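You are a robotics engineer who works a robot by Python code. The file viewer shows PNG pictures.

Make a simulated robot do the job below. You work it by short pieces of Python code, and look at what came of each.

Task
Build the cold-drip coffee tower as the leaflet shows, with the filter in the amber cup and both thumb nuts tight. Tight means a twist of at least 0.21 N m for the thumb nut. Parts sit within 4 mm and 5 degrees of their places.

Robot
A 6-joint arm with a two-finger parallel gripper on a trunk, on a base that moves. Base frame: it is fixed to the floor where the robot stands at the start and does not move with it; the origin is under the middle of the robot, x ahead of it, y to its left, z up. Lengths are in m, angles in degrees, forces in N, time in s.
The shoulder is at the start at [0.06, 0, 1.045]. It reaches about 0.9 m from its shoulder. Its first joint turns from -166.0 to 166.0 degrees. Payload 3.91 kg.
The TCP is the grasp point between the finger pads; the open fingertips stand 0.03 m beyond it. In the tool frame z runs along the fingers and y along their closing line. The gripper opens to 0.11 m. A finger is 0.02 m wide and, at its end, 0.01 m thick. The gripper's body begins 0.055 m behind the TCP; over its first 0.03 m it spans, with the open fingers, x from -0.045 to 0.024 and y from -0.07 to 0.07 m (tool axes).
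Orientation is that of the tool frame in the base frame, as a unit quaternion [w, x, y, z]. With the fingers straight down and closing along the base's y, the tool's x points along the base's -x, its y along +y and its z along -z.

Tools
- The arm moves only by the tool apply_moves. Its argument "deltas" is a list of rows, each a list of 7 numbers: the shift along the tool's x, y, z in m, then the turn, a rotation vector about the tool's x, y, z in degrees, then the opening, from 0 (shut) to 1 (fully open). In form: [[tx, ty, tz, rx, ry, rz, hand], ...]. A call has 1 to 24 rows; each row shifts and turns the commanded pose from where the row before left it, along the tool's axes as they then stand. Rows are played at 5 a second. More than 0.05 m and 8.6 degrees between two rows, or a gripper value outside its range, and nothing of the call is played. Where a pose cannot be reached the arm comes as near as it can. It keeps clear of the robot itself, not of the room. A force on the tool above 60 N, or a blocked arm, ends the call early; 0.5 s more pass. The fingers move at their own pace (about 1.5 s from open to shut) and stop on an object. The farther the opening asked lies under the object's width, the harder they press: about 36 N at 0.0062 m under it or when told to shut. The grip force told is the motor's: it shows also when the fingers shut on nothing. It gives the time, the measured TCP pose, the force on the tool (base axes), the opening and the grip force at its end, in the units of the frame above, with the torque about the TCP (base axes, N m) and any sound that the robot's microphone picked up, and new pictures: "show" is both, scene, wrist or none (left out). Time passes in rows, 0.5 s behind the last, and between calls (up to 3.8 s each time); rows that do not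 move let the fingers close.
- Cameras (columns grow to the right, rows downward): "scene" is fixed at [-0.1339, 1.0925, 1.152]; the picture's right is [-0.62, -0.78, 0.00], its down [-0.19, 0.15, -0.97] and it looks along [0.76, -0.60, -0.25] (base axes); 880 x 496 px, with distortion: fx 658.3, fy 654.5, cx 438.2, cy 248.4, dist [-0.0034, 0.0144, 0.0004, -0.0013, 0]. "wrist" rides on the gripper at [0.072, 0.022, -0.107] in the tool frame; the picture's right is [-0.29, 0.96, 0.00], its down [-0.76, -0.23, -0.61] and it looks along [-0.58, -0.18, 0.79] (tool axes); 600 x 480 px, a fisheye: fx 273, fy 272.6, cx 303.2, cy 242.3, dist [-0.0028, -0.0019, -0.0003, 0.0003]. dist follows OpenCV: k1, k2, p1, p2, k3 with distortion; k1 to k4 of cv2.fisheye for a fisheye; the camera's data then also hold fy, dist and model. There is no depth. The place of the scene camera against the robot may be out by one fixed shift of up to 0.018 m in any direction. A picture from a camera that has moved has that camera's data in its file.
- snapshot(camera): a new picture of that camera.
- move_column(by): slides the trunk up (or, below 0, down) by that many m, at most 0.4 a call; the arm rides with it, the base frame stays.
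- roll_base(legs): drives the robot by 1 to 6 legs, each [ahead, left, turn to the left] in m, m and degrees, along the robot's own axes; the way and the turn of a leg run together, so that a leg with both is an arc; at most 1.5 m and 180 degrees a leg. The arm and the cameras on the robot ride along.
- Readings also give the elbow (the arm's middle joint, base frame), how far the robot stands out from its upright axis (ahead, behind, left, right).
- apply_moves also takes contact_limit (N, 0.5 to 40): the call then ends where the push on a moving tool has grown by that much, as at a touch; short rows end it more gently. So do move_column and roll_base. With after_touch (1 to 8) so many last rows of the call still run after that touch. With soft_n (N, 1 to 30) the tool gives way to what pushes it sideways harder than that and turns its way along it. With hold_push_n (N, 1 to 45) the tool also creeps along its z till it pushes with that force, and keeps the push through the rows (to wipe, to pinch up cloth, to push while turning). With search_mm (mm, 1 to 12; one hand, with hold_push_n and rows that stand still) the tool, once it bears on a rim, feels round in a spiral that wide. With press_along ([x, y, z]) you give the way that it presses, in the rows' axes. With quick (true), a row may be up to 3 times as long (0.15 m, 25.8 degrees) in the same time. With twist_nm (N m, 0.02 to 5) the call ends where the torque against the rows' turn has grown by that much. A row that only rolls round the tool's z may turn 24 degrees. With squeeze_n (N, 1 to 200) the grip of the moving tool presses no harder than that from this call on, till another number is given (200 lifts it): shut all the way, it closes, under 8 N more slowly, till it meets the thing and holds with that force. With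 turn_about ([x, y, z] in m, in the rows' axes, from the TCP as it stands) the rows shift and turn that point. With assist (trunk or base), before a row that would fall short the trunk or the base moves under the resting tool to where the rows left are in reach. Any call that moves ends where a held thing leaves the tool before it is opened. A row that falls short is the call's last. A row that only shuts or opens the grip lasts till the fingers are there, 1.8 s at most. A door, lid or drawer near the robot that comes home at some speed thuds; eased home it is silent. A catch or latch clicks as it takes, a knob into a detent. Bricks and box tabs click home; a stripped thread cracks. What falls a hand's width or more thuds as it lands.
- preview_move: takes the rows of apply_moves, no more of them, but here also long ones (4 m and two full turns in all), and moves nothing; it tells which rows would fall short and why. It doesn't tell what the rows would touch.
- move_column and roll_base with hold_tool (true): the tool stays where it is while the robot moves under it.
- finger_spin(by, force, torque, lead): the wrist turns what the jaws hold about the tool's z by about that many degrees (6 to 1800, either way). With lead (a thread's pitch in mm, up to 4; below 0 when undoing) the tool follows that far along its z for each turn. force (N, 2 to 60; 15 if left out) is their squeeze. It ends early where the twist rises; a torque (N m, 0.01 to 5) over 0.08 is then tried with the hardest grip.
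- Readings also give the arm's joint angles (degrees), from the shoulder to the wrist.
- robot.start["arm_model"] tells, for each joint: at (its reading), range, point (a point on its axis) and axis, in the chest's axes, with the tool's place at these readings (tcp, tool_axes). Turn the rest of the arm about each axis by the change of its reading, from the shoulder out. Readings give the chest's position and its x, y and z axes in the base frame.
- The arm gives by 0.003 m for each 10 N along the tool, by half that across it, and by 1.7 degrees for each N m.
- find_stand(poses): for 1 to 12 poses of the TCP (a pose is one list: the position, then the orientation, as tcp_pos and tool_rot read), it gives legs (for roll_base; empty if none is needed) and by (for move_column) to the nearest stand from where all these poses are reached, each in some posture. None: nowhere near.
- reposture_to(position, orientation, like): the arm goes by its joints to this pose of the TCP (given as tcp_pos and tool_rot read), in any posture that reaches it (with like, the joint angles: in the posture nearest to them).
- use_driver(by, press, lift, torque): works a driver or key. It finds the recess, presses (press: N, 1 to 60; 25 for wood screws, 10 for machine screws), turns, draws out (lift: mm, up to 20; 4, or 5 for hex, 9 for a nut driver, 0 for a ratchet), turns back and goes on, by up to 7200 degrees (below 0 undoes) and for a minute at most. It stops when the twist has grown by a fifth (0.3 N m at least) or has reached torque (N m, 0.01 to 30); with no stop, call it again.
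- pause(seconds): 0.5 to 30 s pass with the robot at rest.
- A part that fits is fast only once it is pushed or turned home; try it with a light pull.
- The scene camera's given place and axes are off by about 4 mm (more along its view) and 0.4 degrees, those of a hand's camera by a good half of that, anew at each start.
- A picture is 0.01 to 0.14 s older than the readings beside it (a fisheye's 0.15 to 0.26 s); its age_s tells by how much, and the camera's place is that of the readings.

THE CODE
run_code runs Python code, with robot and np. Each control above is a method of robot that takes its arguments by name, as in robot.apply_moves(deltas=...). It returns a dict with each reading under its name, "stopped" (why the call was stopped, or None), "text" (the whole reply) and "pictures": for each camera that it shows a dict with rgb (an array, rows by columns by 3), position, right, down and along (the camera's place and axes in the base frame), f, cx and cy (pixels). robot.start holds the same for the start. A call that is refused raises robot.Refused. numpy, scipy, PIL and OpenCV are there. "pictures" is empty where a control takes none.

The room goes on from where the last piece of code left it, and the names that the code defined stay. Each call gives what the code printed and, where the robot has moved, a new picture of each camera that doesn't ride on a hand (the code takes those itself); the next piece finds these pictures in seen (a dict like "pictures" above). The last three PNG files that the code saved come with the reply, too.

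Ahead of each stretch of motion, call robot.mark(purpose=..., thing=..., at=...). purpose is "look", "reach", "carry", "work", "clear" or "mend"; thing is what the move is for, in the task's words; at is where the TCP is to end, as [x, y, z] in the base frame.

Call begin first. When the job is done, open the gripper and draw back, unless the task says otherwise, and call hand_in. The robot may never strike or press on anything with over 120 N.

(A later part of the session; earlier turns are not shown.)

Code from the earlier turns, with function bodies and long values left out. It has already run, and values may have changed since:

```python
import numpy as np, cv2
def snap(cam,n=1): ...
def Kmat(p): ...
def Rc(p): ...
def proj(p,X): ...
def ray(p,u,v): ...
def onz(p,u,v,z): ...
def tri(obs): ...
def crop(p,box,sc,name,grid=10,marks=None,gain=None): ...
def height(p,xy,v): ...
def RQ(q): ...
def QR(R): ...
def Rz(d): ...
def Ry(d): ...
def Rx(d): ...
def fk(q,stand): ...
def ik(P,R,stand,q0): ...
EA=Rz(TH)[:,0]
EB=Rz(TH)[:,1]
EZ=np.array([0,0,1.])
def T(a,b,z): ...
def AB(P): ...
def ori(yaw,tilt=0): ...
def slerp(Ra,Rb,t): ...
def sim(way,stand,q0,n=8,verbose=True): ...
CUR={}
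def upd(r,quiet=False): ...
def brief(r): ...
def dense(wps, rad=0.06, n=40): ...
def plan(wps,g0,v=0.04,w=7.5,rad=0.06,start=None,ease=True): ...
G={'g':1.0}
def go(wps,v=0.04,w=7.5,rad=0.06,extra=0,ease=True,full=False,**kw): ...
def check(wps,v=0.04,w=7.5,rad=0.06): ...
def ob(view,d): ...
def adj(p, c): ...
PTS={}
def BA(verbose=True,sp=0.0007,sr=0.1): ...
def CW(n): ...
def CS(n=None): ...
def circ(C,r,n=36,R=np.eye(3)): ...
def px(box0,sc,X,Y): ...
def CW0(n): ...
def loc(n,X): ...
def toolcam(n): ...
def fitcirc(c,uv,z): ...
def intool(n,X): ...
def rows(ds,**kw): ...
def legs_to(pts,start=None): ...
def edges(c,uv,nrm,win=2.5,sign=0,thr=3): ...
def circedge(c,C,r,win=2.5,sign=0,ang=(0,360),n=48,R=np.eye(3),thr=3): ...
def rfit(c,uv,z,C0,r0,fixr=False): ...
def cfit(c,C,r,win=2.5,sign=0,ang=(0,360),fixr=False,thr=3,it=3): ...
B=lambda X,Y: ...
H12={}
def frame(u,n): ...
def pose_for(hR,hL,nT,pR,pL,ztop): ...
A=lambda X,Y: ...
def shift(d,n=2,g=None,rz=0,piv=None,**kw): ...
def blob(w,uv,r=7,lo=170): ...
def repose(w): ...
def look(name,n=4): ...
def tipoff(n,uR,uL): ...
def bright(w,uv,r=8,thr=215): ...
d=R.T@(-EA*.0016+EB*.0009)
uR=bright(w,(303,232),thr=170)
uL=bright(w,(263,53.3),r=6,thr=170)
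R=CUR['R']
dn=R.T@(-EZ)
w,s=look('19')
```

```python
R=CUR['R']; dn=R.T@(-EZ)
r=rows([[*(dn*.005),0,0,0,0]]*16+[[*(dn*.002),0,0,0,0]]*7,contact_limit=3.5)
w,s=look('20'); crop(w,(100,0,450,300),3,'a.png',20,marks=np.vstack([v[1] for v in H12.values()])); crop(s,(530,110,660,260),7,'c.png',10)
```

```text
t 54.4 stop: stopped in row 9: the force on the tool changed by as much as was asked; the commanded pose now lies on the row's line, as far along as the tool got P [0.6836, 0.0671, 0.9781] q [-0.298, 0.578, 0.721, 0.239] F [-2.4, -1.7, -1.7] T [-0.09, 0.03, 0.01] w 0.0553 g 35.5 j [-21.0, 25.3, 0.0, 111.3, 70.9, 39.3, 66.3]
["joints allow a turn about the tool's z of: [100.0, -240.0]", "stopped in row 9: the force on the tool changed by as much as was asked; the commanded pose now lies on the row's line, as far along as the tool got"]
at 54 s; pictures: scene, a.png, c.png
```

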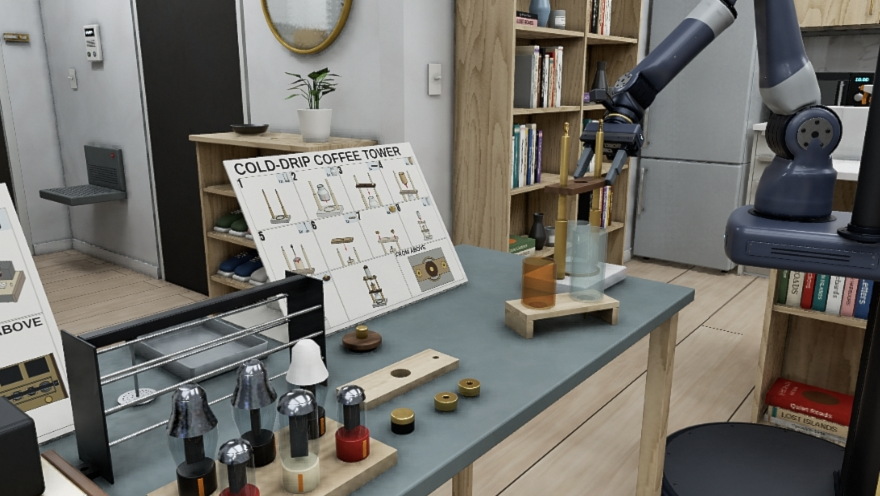

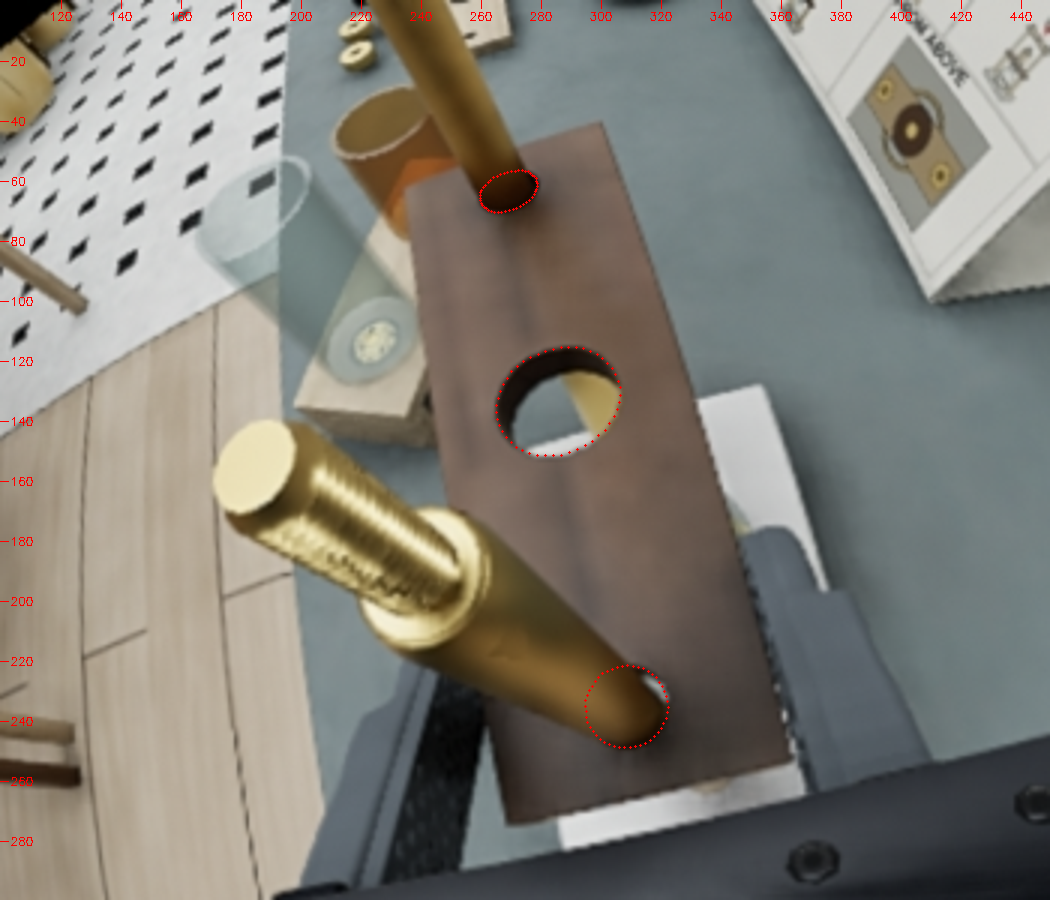

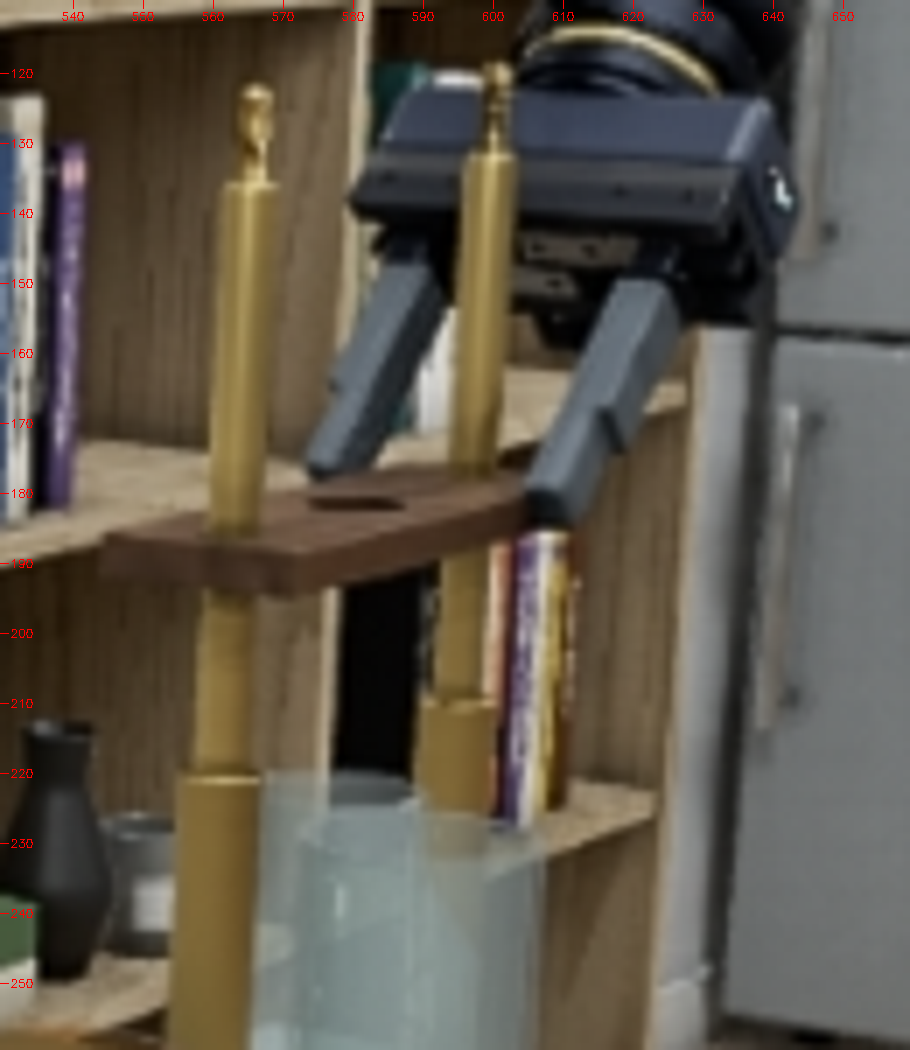

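```python
R=CUR['R']; dn=R.T@(-EZ); d=R.T@np.array([-.0012,-.0007,0])
r=rows([[*(d/2+dn*.001),0,0,0,0]]*2+[[*(dn*.005+d*.06),0,0,0,0]]*8+[[*(dn*.002),0,0,0,0]]*8,contact_limit=4.5)
w,s=look('21'); crop(w,(100,0,450,300),3,'a.png',20,marks=np.vstack([v[1] for v in H12.values()])); crop(s,(530,110,660,260),7,'c.png',10)
```

```text
t 56.3 stop: stopped in row 7: the force on the tool changed by as much as was asked; the commanded pose now lies on the row's line, as far along as the tool got P [0.6837, 0.0665, 0.9596] q [-0.299, 0.578, 0.72, 0.242] F [1.2, -0.2, -0.7] T [-0.04, -0.02, -0.01] w 0.0553 g 35.5 j [-21.1, 27.6, 0.0, 112.4, 75.2, 38.0, 61.0]
["joints allow a turn about the tool's z of: [110.0, -230.0]", "stopped in row 7: the force on the tool changed by as much as was asked; the commanded pose now lies on the row's line, as far along as the tool got"]
at 56 s; pictures: scene, a.png, c.png
```

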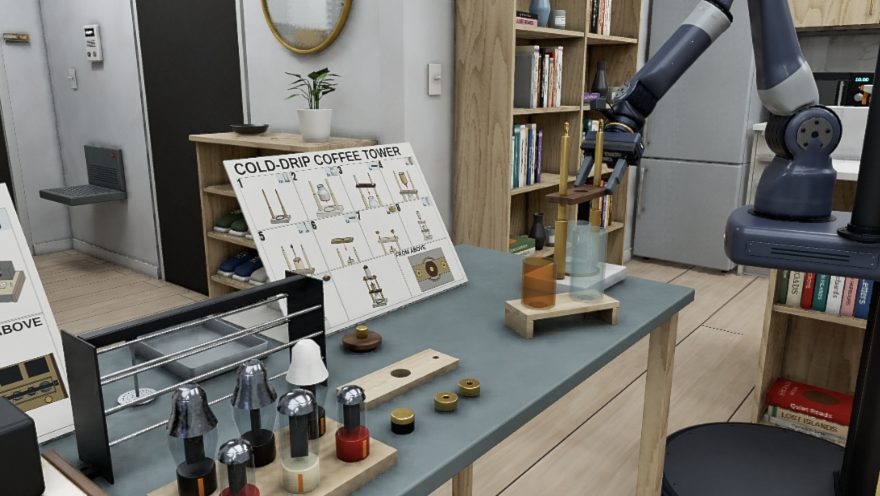

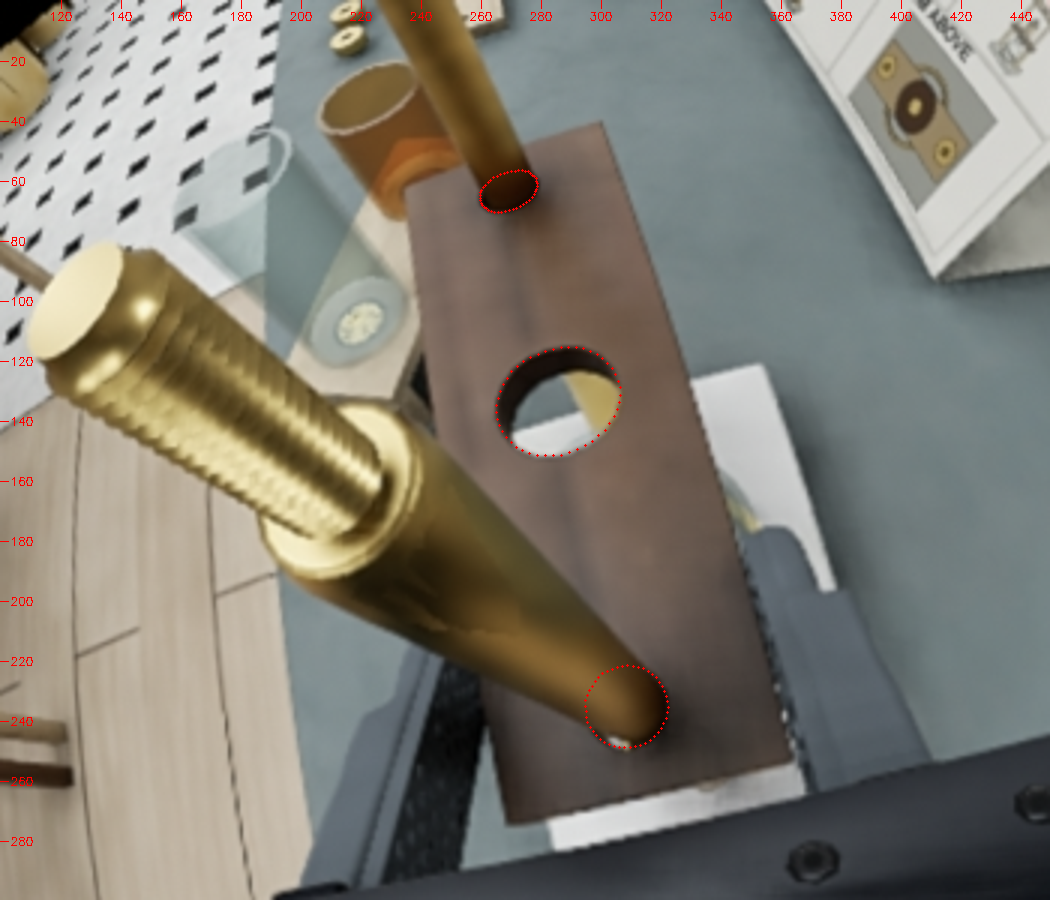

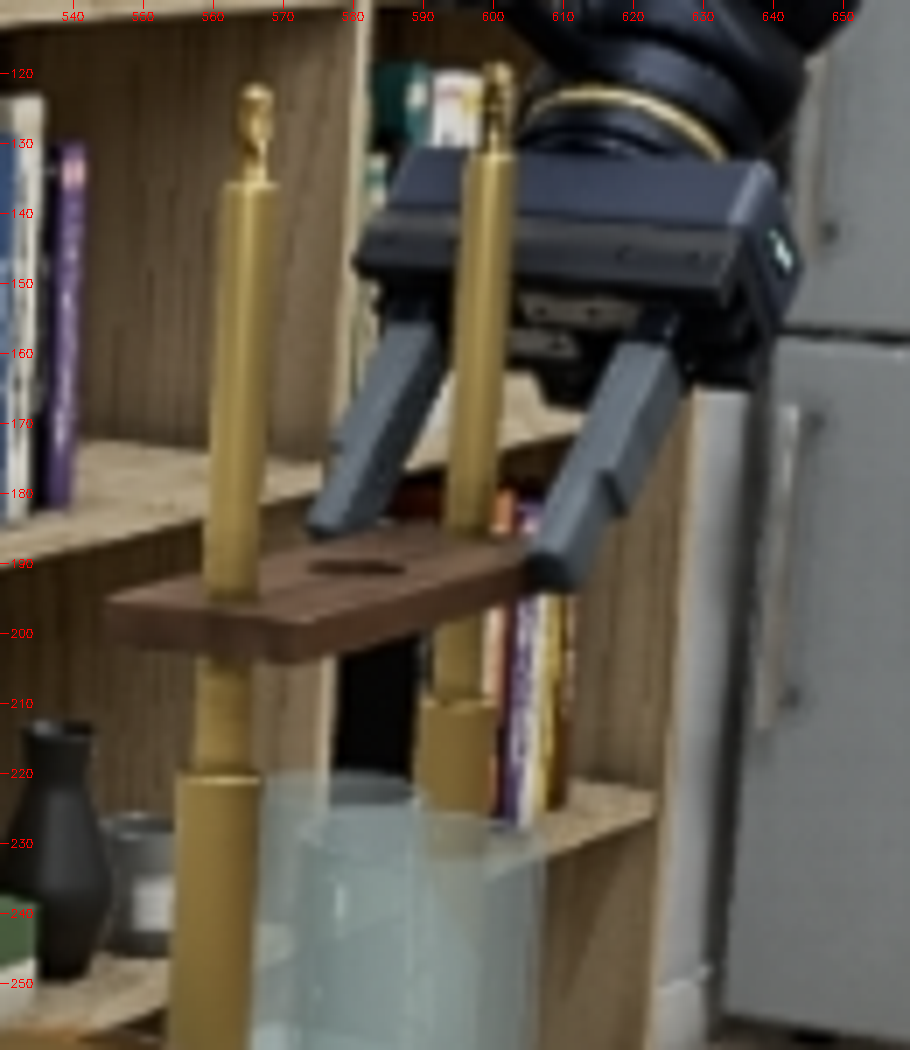

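```python
R=CUR['R']; dn=R.T@(-EZ); d=R.T@np.array([.0005,.0002,0])
r=rows([[*(d+dn*.002),0,0,0,0]]+[[*(dn*.005),0,0,0,0]]*5+[[*(dn*.0015),0,0,0,0]]*9,contact_limit=5)
w,s=look('22'); crop(w,(100,0,450,300),3,'a.png',20,marks=np.vstack([v[1] for v in H12.values()])); crop(s,(530,150,660,260),8,'c.png',10)
```

```text
t 58.6 stop: stopped in row 9: the force on the tool changed by as much as was asked; the commanded pose now lies on the row's line, as far along as the tool got P [0.6832, 0.0675, 0.9301] q [-0.299, 0.578, 0.721, 0.239] F [3.6, -0.2, -1.9] T [-0.02, -0.1, -0.02] w 0.0553 g 35.5 j [-21.2, 32.3, 0.0, 113.1, 82.2, 36.9, 52.2]
["joints allow a turn about the tool's z of: [120.0, -220.0]", "stopped in row 9: the force on the tool changed by as much as was asked; the commanded pose now lies on the row's line, as far along as the tool got"]
at 59 s; pictures: scene, a.png, c.png
```

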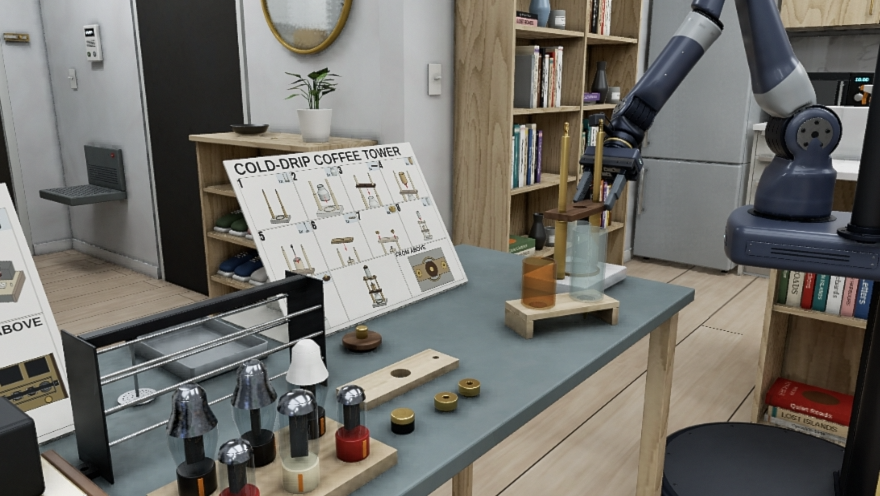

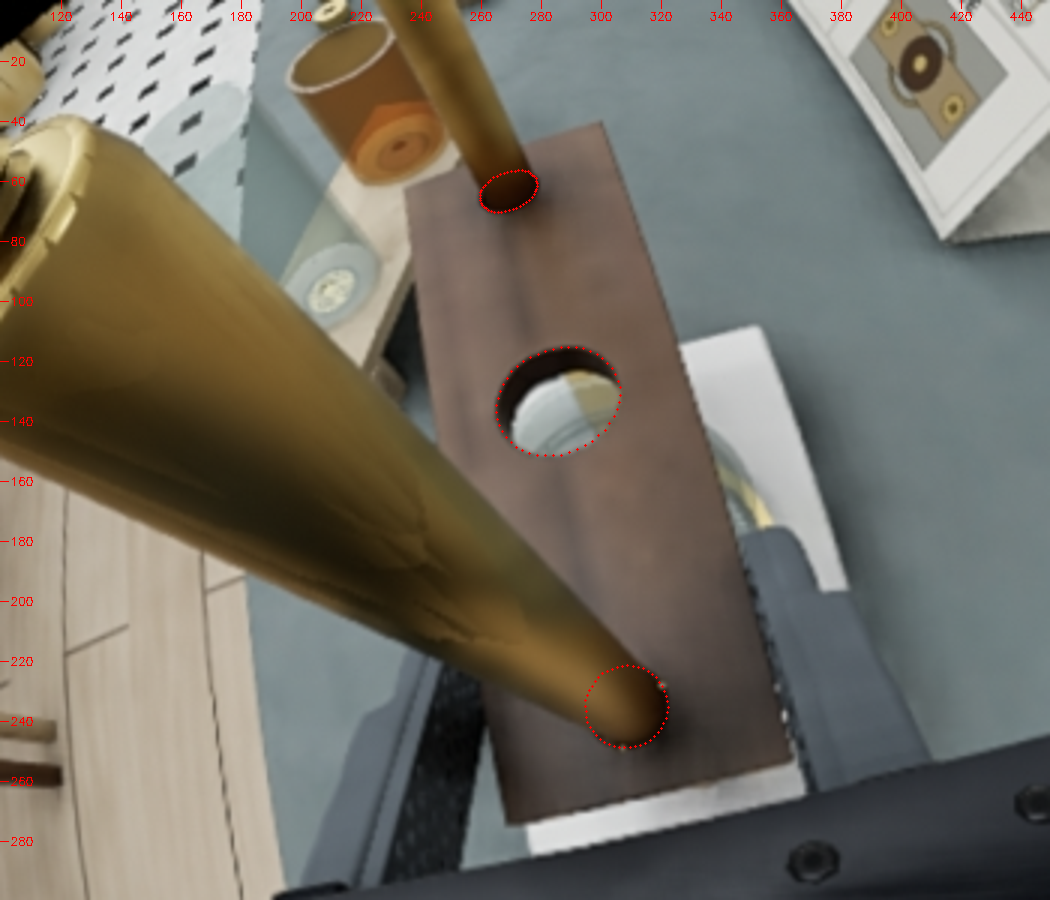

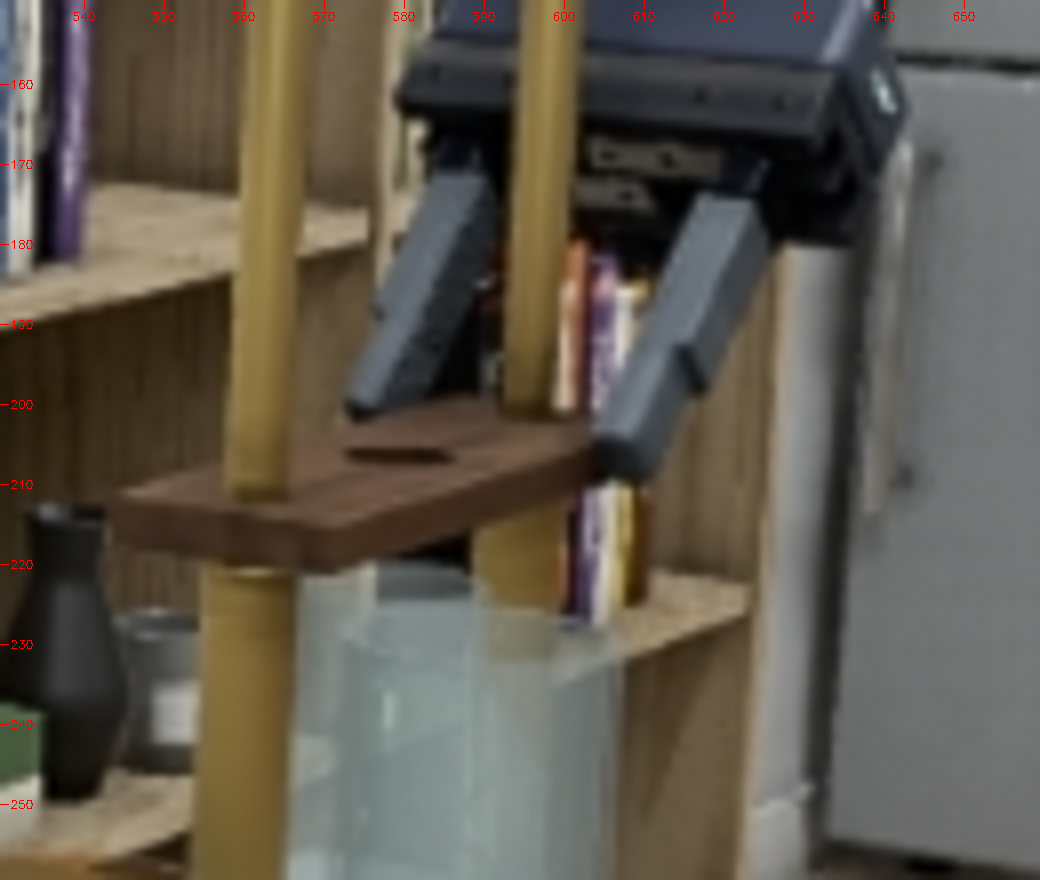

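```python
R=CUR['R']; dn=R.T@(-EZ); d=R.T@np.array([.0008,.0001,0])
r=rows([[*(d+dn*.001),0,0,0,0]]+[[*(dn*.001),0,0,0,0]]*5,contact_limit=6)
w,s=look('23'); crop(w,(100,0,450,300),3,'a.png',20,marks=np.vstack([v[1] for v in H12.values()])); crop(s,(530,150,660,260),8,'c.png',10)
```

```text
t 60.0 stop: None P [0.6821, 0.066, 0.9273] q [-0.299, 0.577, 0.72, 0.242] F [4.1, 1.5, 3.7] T [-0.03, -0.07, 0.02] w 0.0553 g 35.6 j [-21.2, 32.9, 0.0, 113.3, 83.3, 36.9, 50.7]
["joints allow a turn about the tool's z of: [120.0, -220.0]"]
at 60 s; pictures: scene, a.png, c.png
```

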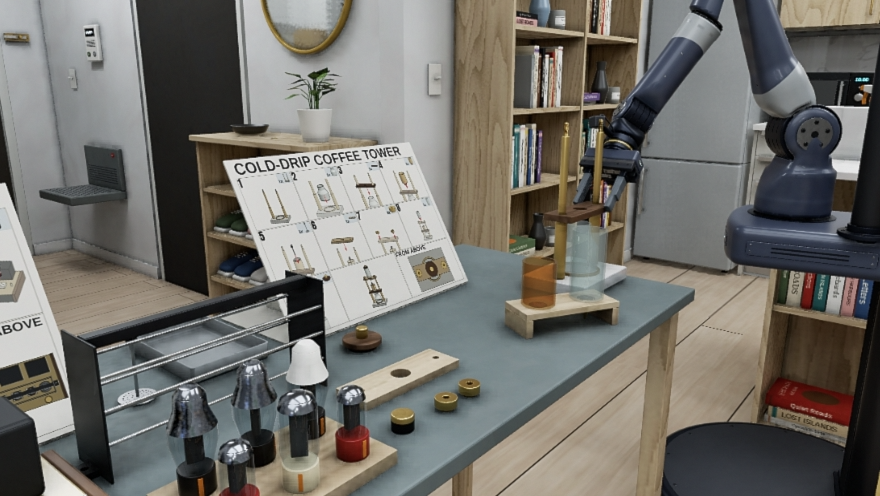

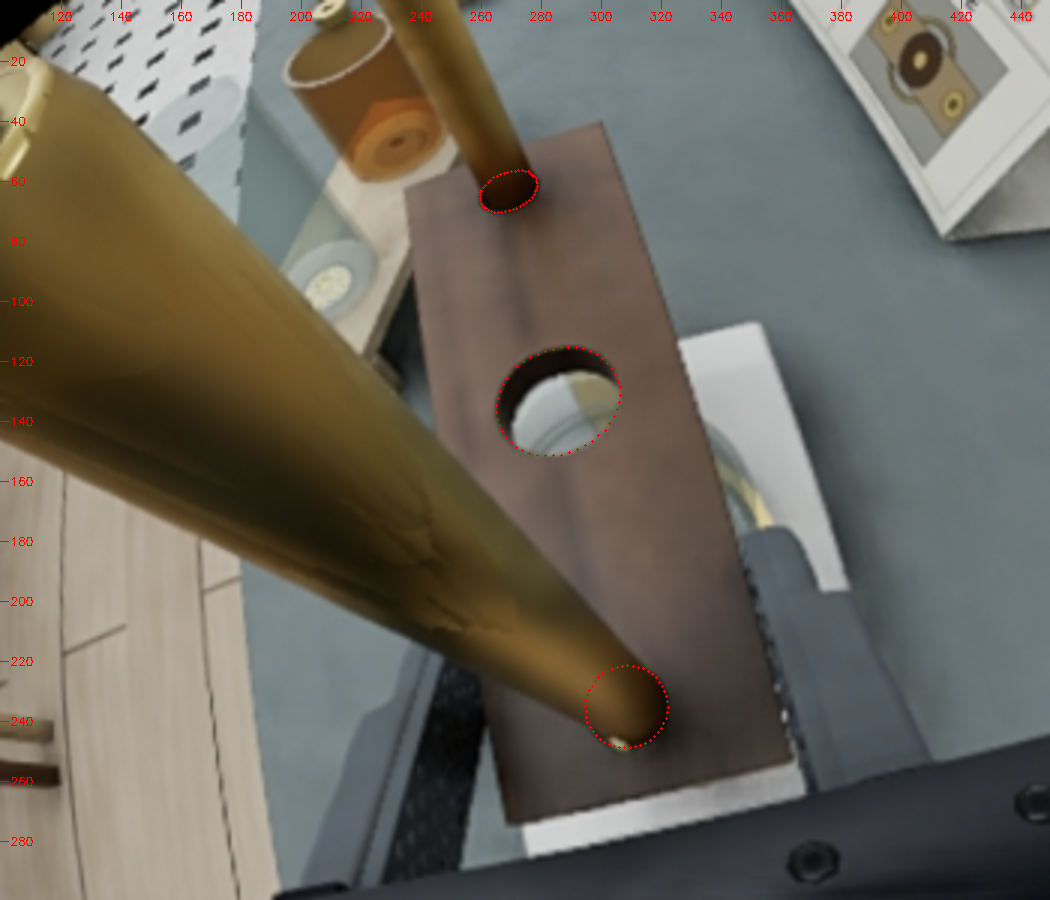

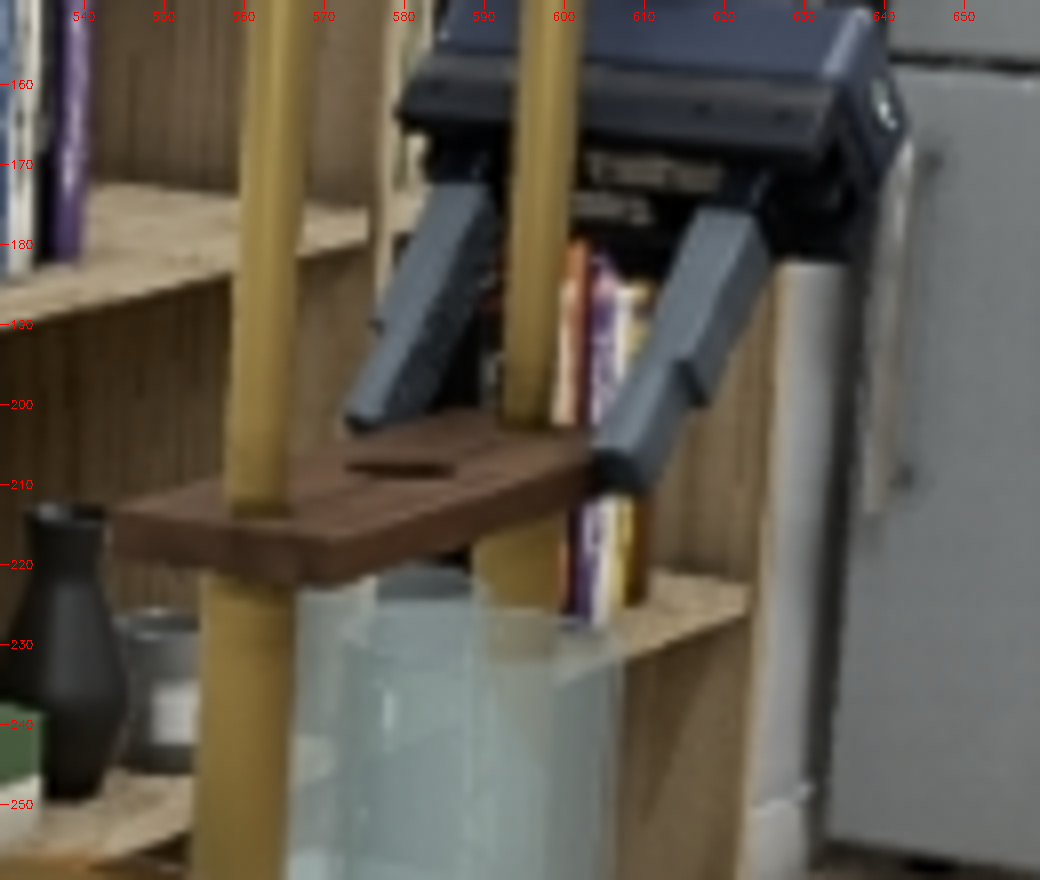

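```python
c=CW0('9'); print('rug',AB(onz(CW0('2'),527,91,0)),'chair',AB(onz(c,546,90,0)),AB(onz(c,548,102,0)),AB(onz(c,546,239,0)))
F=onz(CS(),137,396,.763); print('filter',F,AB(F),'rack',AB(onz(CS(),113.5,483,.759)),AB(onz(CS(),80,460,.759)),AB(onz(CS(),326.5,385.5,.759)),'leaf2',AB(onz(CS(),75,430,.759)))
SB=[*T(-.25,.56,0)[:2],12.2,1.10]
q0=[20,20,90,0,70,80]
way=[(T(.125,.377,1.13),ori(-100),'s'),(T(.125,.377,.885),ori(-100),'amber'),(T(.125,.377,1.1),ori(-100),'up'),(T(.192,.127,1.1),ori(-105),'over'),(T(.192,.127,.99),ori(-105),'in'),(T(.192,.127,1.15),ori(-105),'out'),(T(.3,.8,1.05),ori(-30),'mid'),(T(.376,.9,.86),ori(10),'filter'),(T(.376,.9,1.05),ori(10),'up'),(T(.192,.127,1.2),ori(-105),'over'),(T(.07,.63,1.0),ori(0),'nut'),(T(.07,.63,.79),ori(0),'nut'),(T(.07,.63,1.1),ori(0),'nut'),(T(.192,.06,1.1),ori(-30),'postR'),(T(.192,.127,1.25),ori(-30),'glass')]
_=sim(way,SB,q0,n=4)
```

```text
rug [-0.29333968  1.27876528  0.        ] chair [-1.04004191  0.35254443  0.        ] [-1.04730838  0.42929821  0.        ] [-1.09831018  1.5555993   0.        ]
filter [0.6853522 0.929146  0.763    ] [0.37701561 0.8997943  0.763     ] rack [0.22416343 0.99958074 0.759     ] [0.29102461 1.00288315 0.759     ] [0.22654003 0.72627756 0.759     ] leaf2 [0.35805378 0.98036105 0.759     ]
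   ['amber'] [ 30.  41. 108.  -0.  31.  82.] err 0.0 minwrist 31 elbow [-0.    0.45  1.39] wrist [0.13 0.38 1.09]
   ['up'] [30. 15. 97. -0. 68. 82.] err 0.0 minwrist 40 elbow [-0.13  0.53  1.46] wrist [0.13 0.38 1.31]
   ['over'] [49. 47. 49. -0. 84. 69.] err 0.0 minwrist 70 elbow [-0.03  0.37  1.37] wrist [0.19 0.13 1.31]
   ['in'] [49. 53. 57. -0. 69. 69.] err 0.0 minwrist 69 elbow [-0.01  0.35  1.34] wrist [0.19 0.13 1.2 ]
   ['out'] [49. 46. 42. -0. 92. 69.] err 0.0 minwrist 74 elbow [-0.03  0.38  1.37] wrist [0.19 0.13 1.36]
   ['mid'] [-26.  44.  62.  -0.  73.  68.] err 0.0 minwrist 69 elbow [0.02 0.66 1.38] wrist [0.3  0.8  1.26]
   ['filter'] [-31.  79.  29.  -0.  72.  33.] err 0.0 minwrist 69 elbow [0.11 0.74 1.2 ] wrist [0.38 0.9  1.07]
   ['up'] [-31.  67.  20.  -0.  93.  33.] err 0.0 minwrist 76 elbow [0.09 0.73 1.27] wrist [0.38 0.9  1.26]
   ['over'] [ 49.  46.  34.  -0. 100.  69.] err 0.0 minwrist 78 elbow [-0.03  0.38  1.37] wrist [0.19 0.13 1.41]
   ['nut'] [-15.  13. 122.  -0.  46.  27.] err 0.0 minwrist 46 elbow [-0.14  0.57  1.46] wrist [0.07 0.63 1.21]
   ['nut'] [-15.  55. 122.  -0.   3.  27.] err 0.0 minwrist 3 elbow [0.08 0.63 1.33] wrist [0.07 0.63 1.  ]
   ['nut'] [-15.   0. 113.  -0.  67.  27.] err 0.0 minwrist 16 elbow [-0.22  0.55  1.46] wrist [0.07 0.63 1.31]
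   ['postR'] [ 53.  58.  29.  -0.  93. -10.] err 0.0 minwrist 67 elbow [-0.01  0.33  1.32] wrist [0.19 0.06 1.31]
   ['glass'] [ 48.  48.  21.  -0. 111.  -6.] err 0.0 minwrist 96 elbow [-0.02  0.37  1.36] wrist [0.19 0.13 1.46]
at 60 s; pictures: none, as the robot has not moved
```

```python
robot.mark(purpose='clear',thing='dark shelf',at=[0.845,-0.33,1.14])
rows([[0,0,0,0,0,0,.70]])
P=CUR['P'].copy(); R=CUR['R'].copy()
B1=T(-.26,.57,0); rel=Rz(-12.2)@(np.array([*PTS['amber'][:2],0])-B1)
st=CUR['r']['robot x, y, heading']; Pe=np.array([st[0],st[1],1.14])+Rz(st[2])@rel; Re=ori(-100-12.2+st[2]); print(Pe)
wps=[(P-R[:,2]*.075,R,.70,.03),(np.array([.76,-.14,1.08]),slerp(R,Re,.5),.7),(Pe,Re,.7)]
poses,qs=check(wps,rad=.08)
go(wps,rad=.08)
robot.mark(purpose='reach',thing='amber cup',at=[0.5505,0.365,0.885])
L=legs_to([(*T(-.32,-.14,0)[:2],18),(*T(-.32,.14,0)[:2],12.2),(*B1[:2],12.2)]); print(L)
```

```text
t 61.6 stop: None P [0.6836, 0.0669, 0.9268] q [-0.298, 0.578, 0.72, 0.241] F [-0.1, 0.0, 0.7] T [-0.04, -0.01, 0.03] w 0.0771 g 0.1 j [-21.3, 32.8, 0.0, 113.2, 82.8, 36.8, 51.4]
['mean force: [0.22, -0.12, -0.37]', "joints allow a turn about the tool's z of: [120.0, -220.0]"]
[ 0.85616083 -0.35903358  1.14      ]
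rows 15 err 0.0 qmin [-21.   5.  83.  -0.  37.  51.] qmax [ 31.  33. 116.  83.  84.  91.] step [ 4.  6.  4. 12.  6. 10.]
every row is in reach
t 65.6 stop: None P [0.8544, -0.3601, 1.139] q [-0.002, 0.696, 0.718, 0.001] F [-0.1, -0.2, 0.2] T [-0.02, 0.0, -0.02] w 0.0771 g 0.0 j [31.2, 12.4, 0.0, 83.3, 0.2, 84.5, 81.1]
["joints allow a turn about the tool's z of: [90.0, -250.0]"]
[[-0.14974560350725982, 0.17130561936482042, -6.100000000000001], [0.01417207352619404, 0.2797608547869736, -5.800000000000001], [0.059999999999999956, 0.43, 0.0]]
at 66 s; pictures: scene
```

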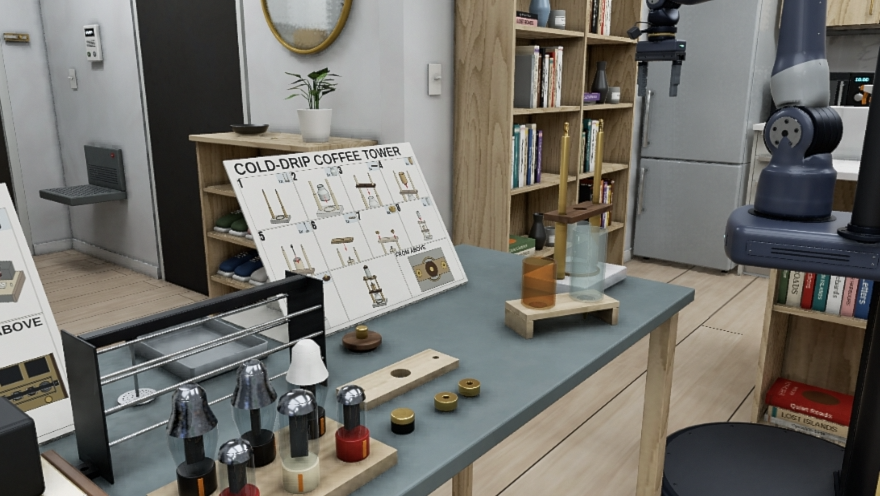

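```python
r=upd(robot.roll_base(legs=L))
w,s=look('24'); m=proj(CW0('24'),list(PTS.values())); crop(w,(0,0,600,480),2,'a.png',50,marks=m)
```

```text
time_s: 71.2
tcp_pos: [0.5413, 0.3656, 1.1375]
tool_rot: [-0.002, 0.762, 0.648, -0.001]
force: [0.3, 0.2, -0.6]
ft_torque: [-0.01, 0.01, 0.01]
gripper_width: 0.0771
grasp_force: 0.0
joint angles: [31.1, 12.3, 0.0, 83.5, 0.1, 84.4, 81.2]
elbow: [0.2257, 0.4674, 1.4066]
trunk travel left (down, up): [-0.485, 0.105]
robot x, y, heading: [0.118, 0.4674, 13.0]
stands out: [0.457, 0.296, 0.296, 0.296]
chest position: [0.1228, 0.4685, 1.0458]
chest axes: [[0.9739, 0.2271, -0.0003], [-0.2271, 0.9739, 0.0001], [0.0003, -0.0001, 1.0]]
at 71 s; pictures: scene, a.png
```

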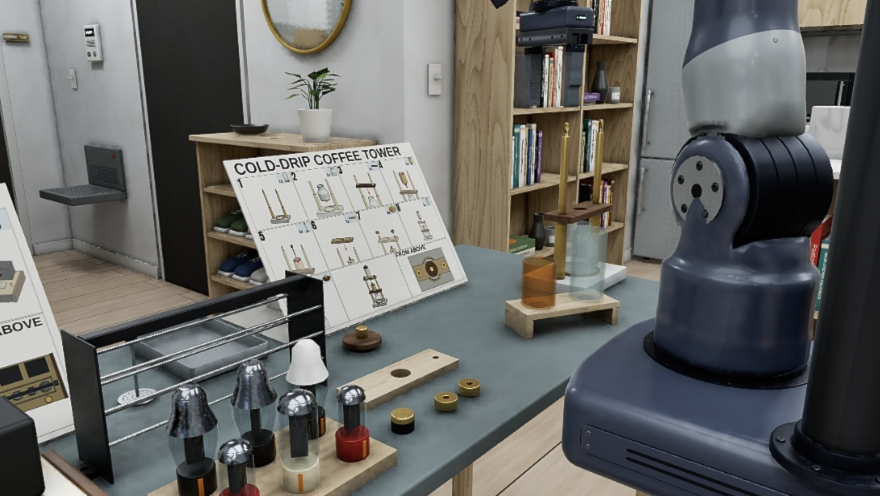

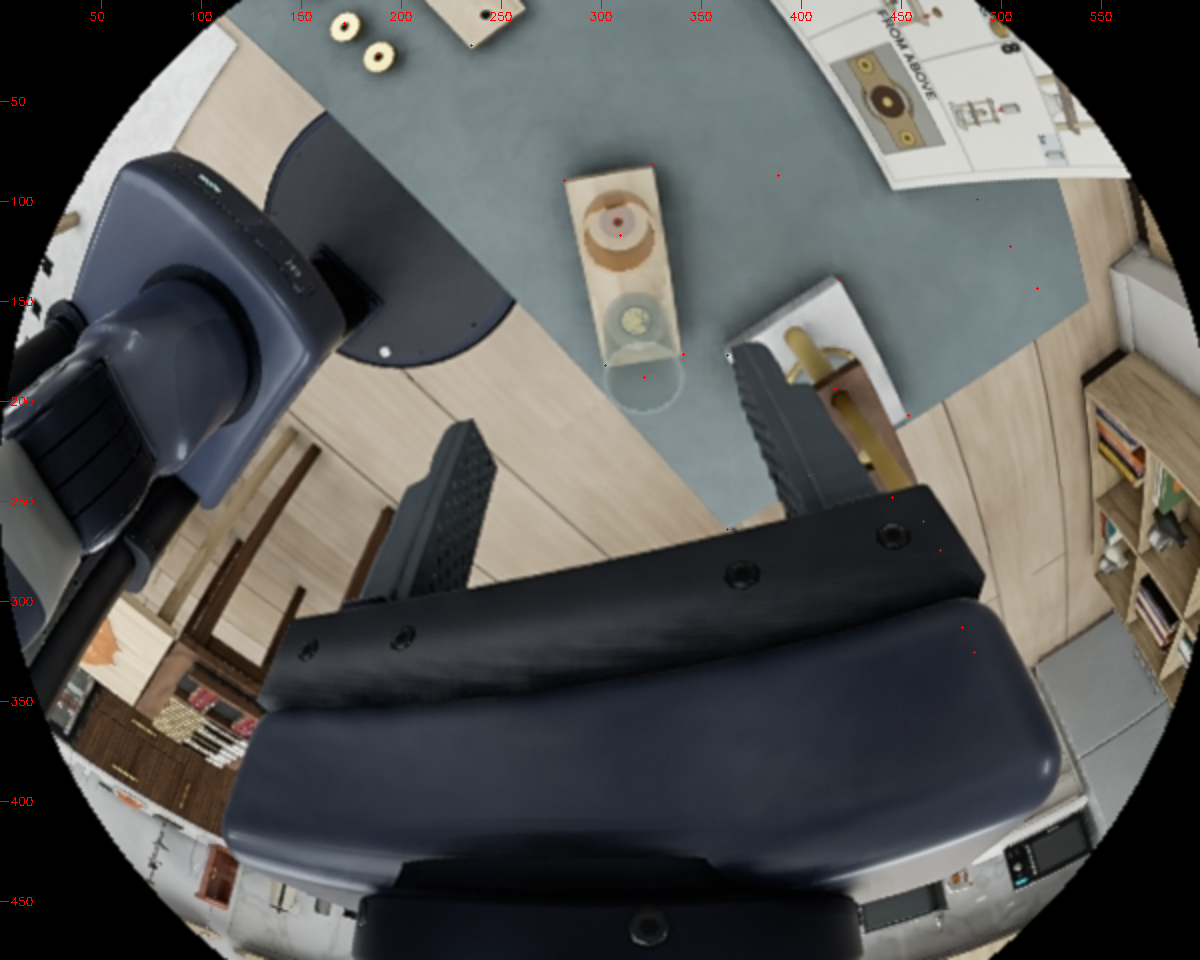

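```python
Ra=ori(-100); G['g']=.7
go([(np.array([.5505,.3651,.935]),Ra,.68)],extra=1)
w,s=look('25'); c=CW0('25')
C,rr,e,uv=cfit(c,PTS['amber'],.026,win=5,ang=(0,360)); print(C,rr,e,len(uv))
crop(w,(220,90,400,270),6,'b.png',10,marks=uv); crop(s,(490,150,640,345),6,'c.png',10)
```

```text
t 73.3 stop: None P [0.5512, 0.3668, 0.9352] q [0.0, 0.766, 0.642, -0.002] F [0.6, -0.2, 0.7] T [0.01, 0.0, 0.03] w 0.0753 g 0.1 j [30.3, 28.8, 0.0, 101.0, -0.2, 50.5, 83.0]
["joints allow a turn about the tool's z of: [90.0, -250.0]"]
[0.54881441 0.3662164  0.87066183] 0.026589245169571427 0.10116907480774845 41
at 73 s; pictures: scene, b.png, c.png
```

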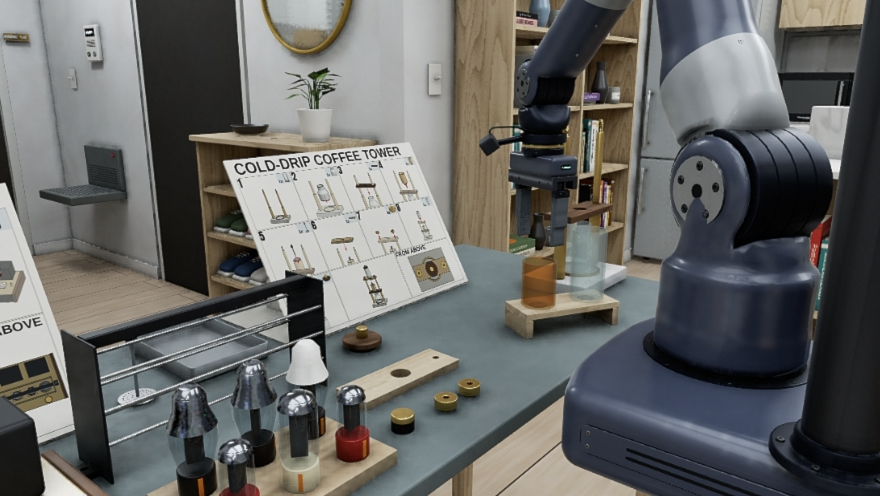

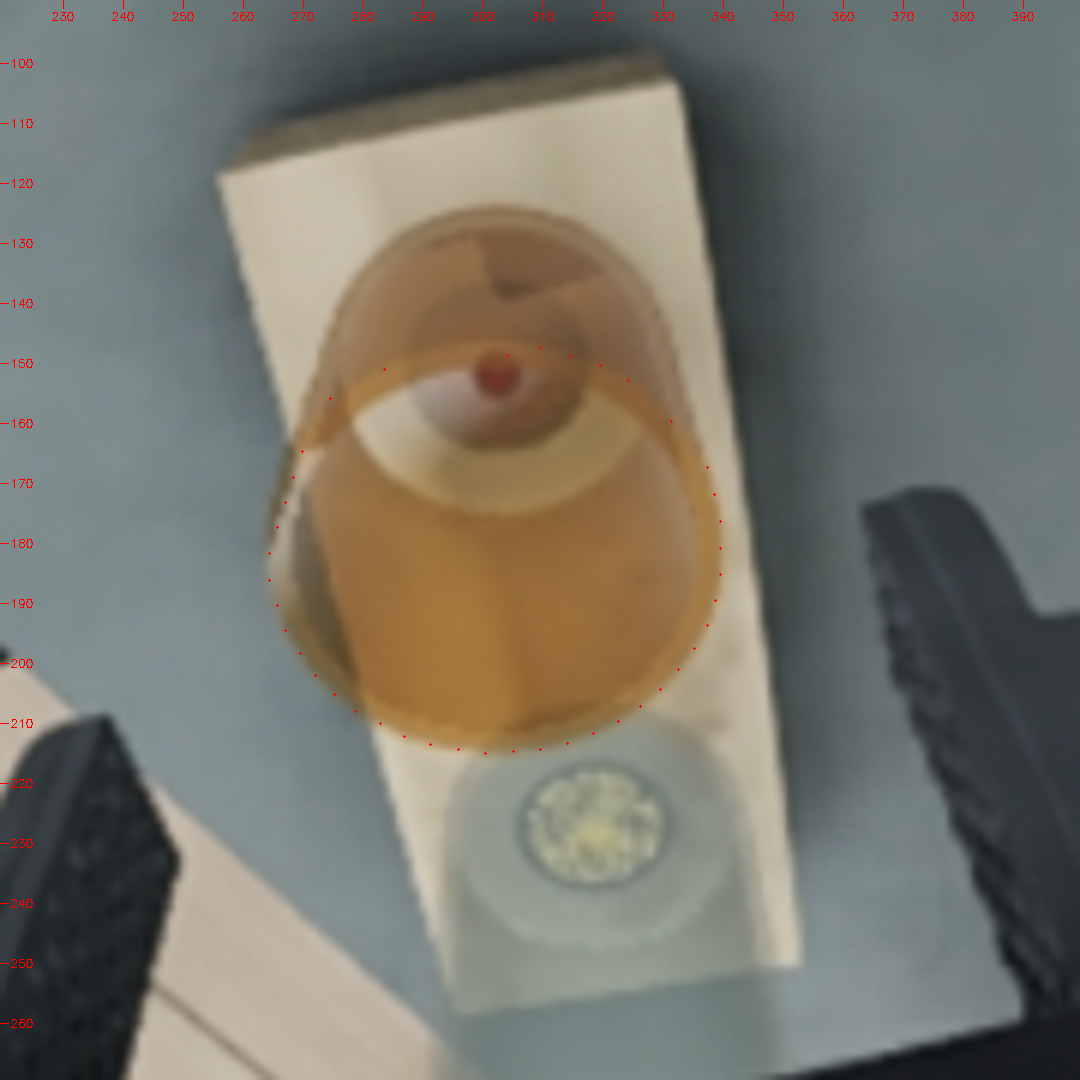

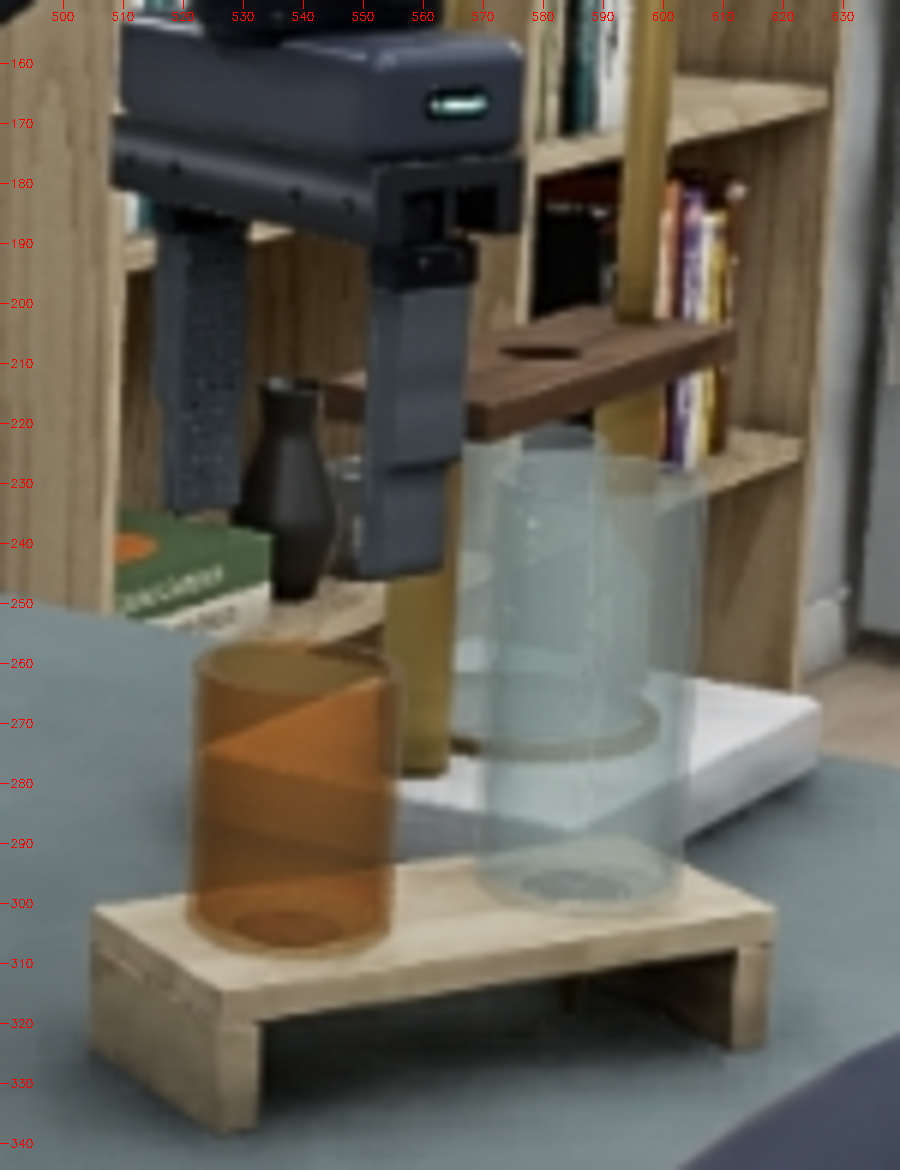

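```python
go([(np.array([C[0],C[1],.879]),Ra,.62)],v=.025)
rows([[0,0,0,0,0,0,0]],squeeze_n=20)
w,s=look('26'); c=CW0('26')
C2,rr,e,uv=cfit(c,C,.0266,win=6); print(C2,rr,e,len(uv),c['R'].T@(C2-c['P']))
crop(w,(200,90,400,290),5,'b.png',10,marks=uv); crop(s,(490,190,640,345),6,'c.png',10)
```

```text
t 75.0 stop: None P [0.5495, 0.364, 0.8787] q [0.001, 0.767, 0.642, 0.002] F [-1.3, 0.7, -0.9] T [-0.04, 0.0, -0.02] w 0.0675 g 0.0 j [31.0, 35.9, 0.0, 103.3, 0.2, 40.5, 82.0]
["joints allow a turn about the tool's z of: [90.0, -250.0]"]
t 76.2 stop: None P [0.5495, 0.364, 0.879] q [0.001, 0.767, 0.642, 0.001] F [-0.6, -0.9, 0.9] T [0.02, 0.05, -0.02] w 0.0534 g 17.5 j [31.0, 36.0, 0.0, 103.2, 0.1, 40.8, 82.1]
['mean force: [-0.49, 0.18, 0.31]', "joints allow a turn about the tool's z of: [90.0, -250.0]"]
[0.54895155 0.36556829 0.87066183] 0.026919923026022707 0.09759270231835329 47 [ 0.00170277 -0.000664    0.00838019]
at 76 s; pictures: scene, b.png, c.png
```

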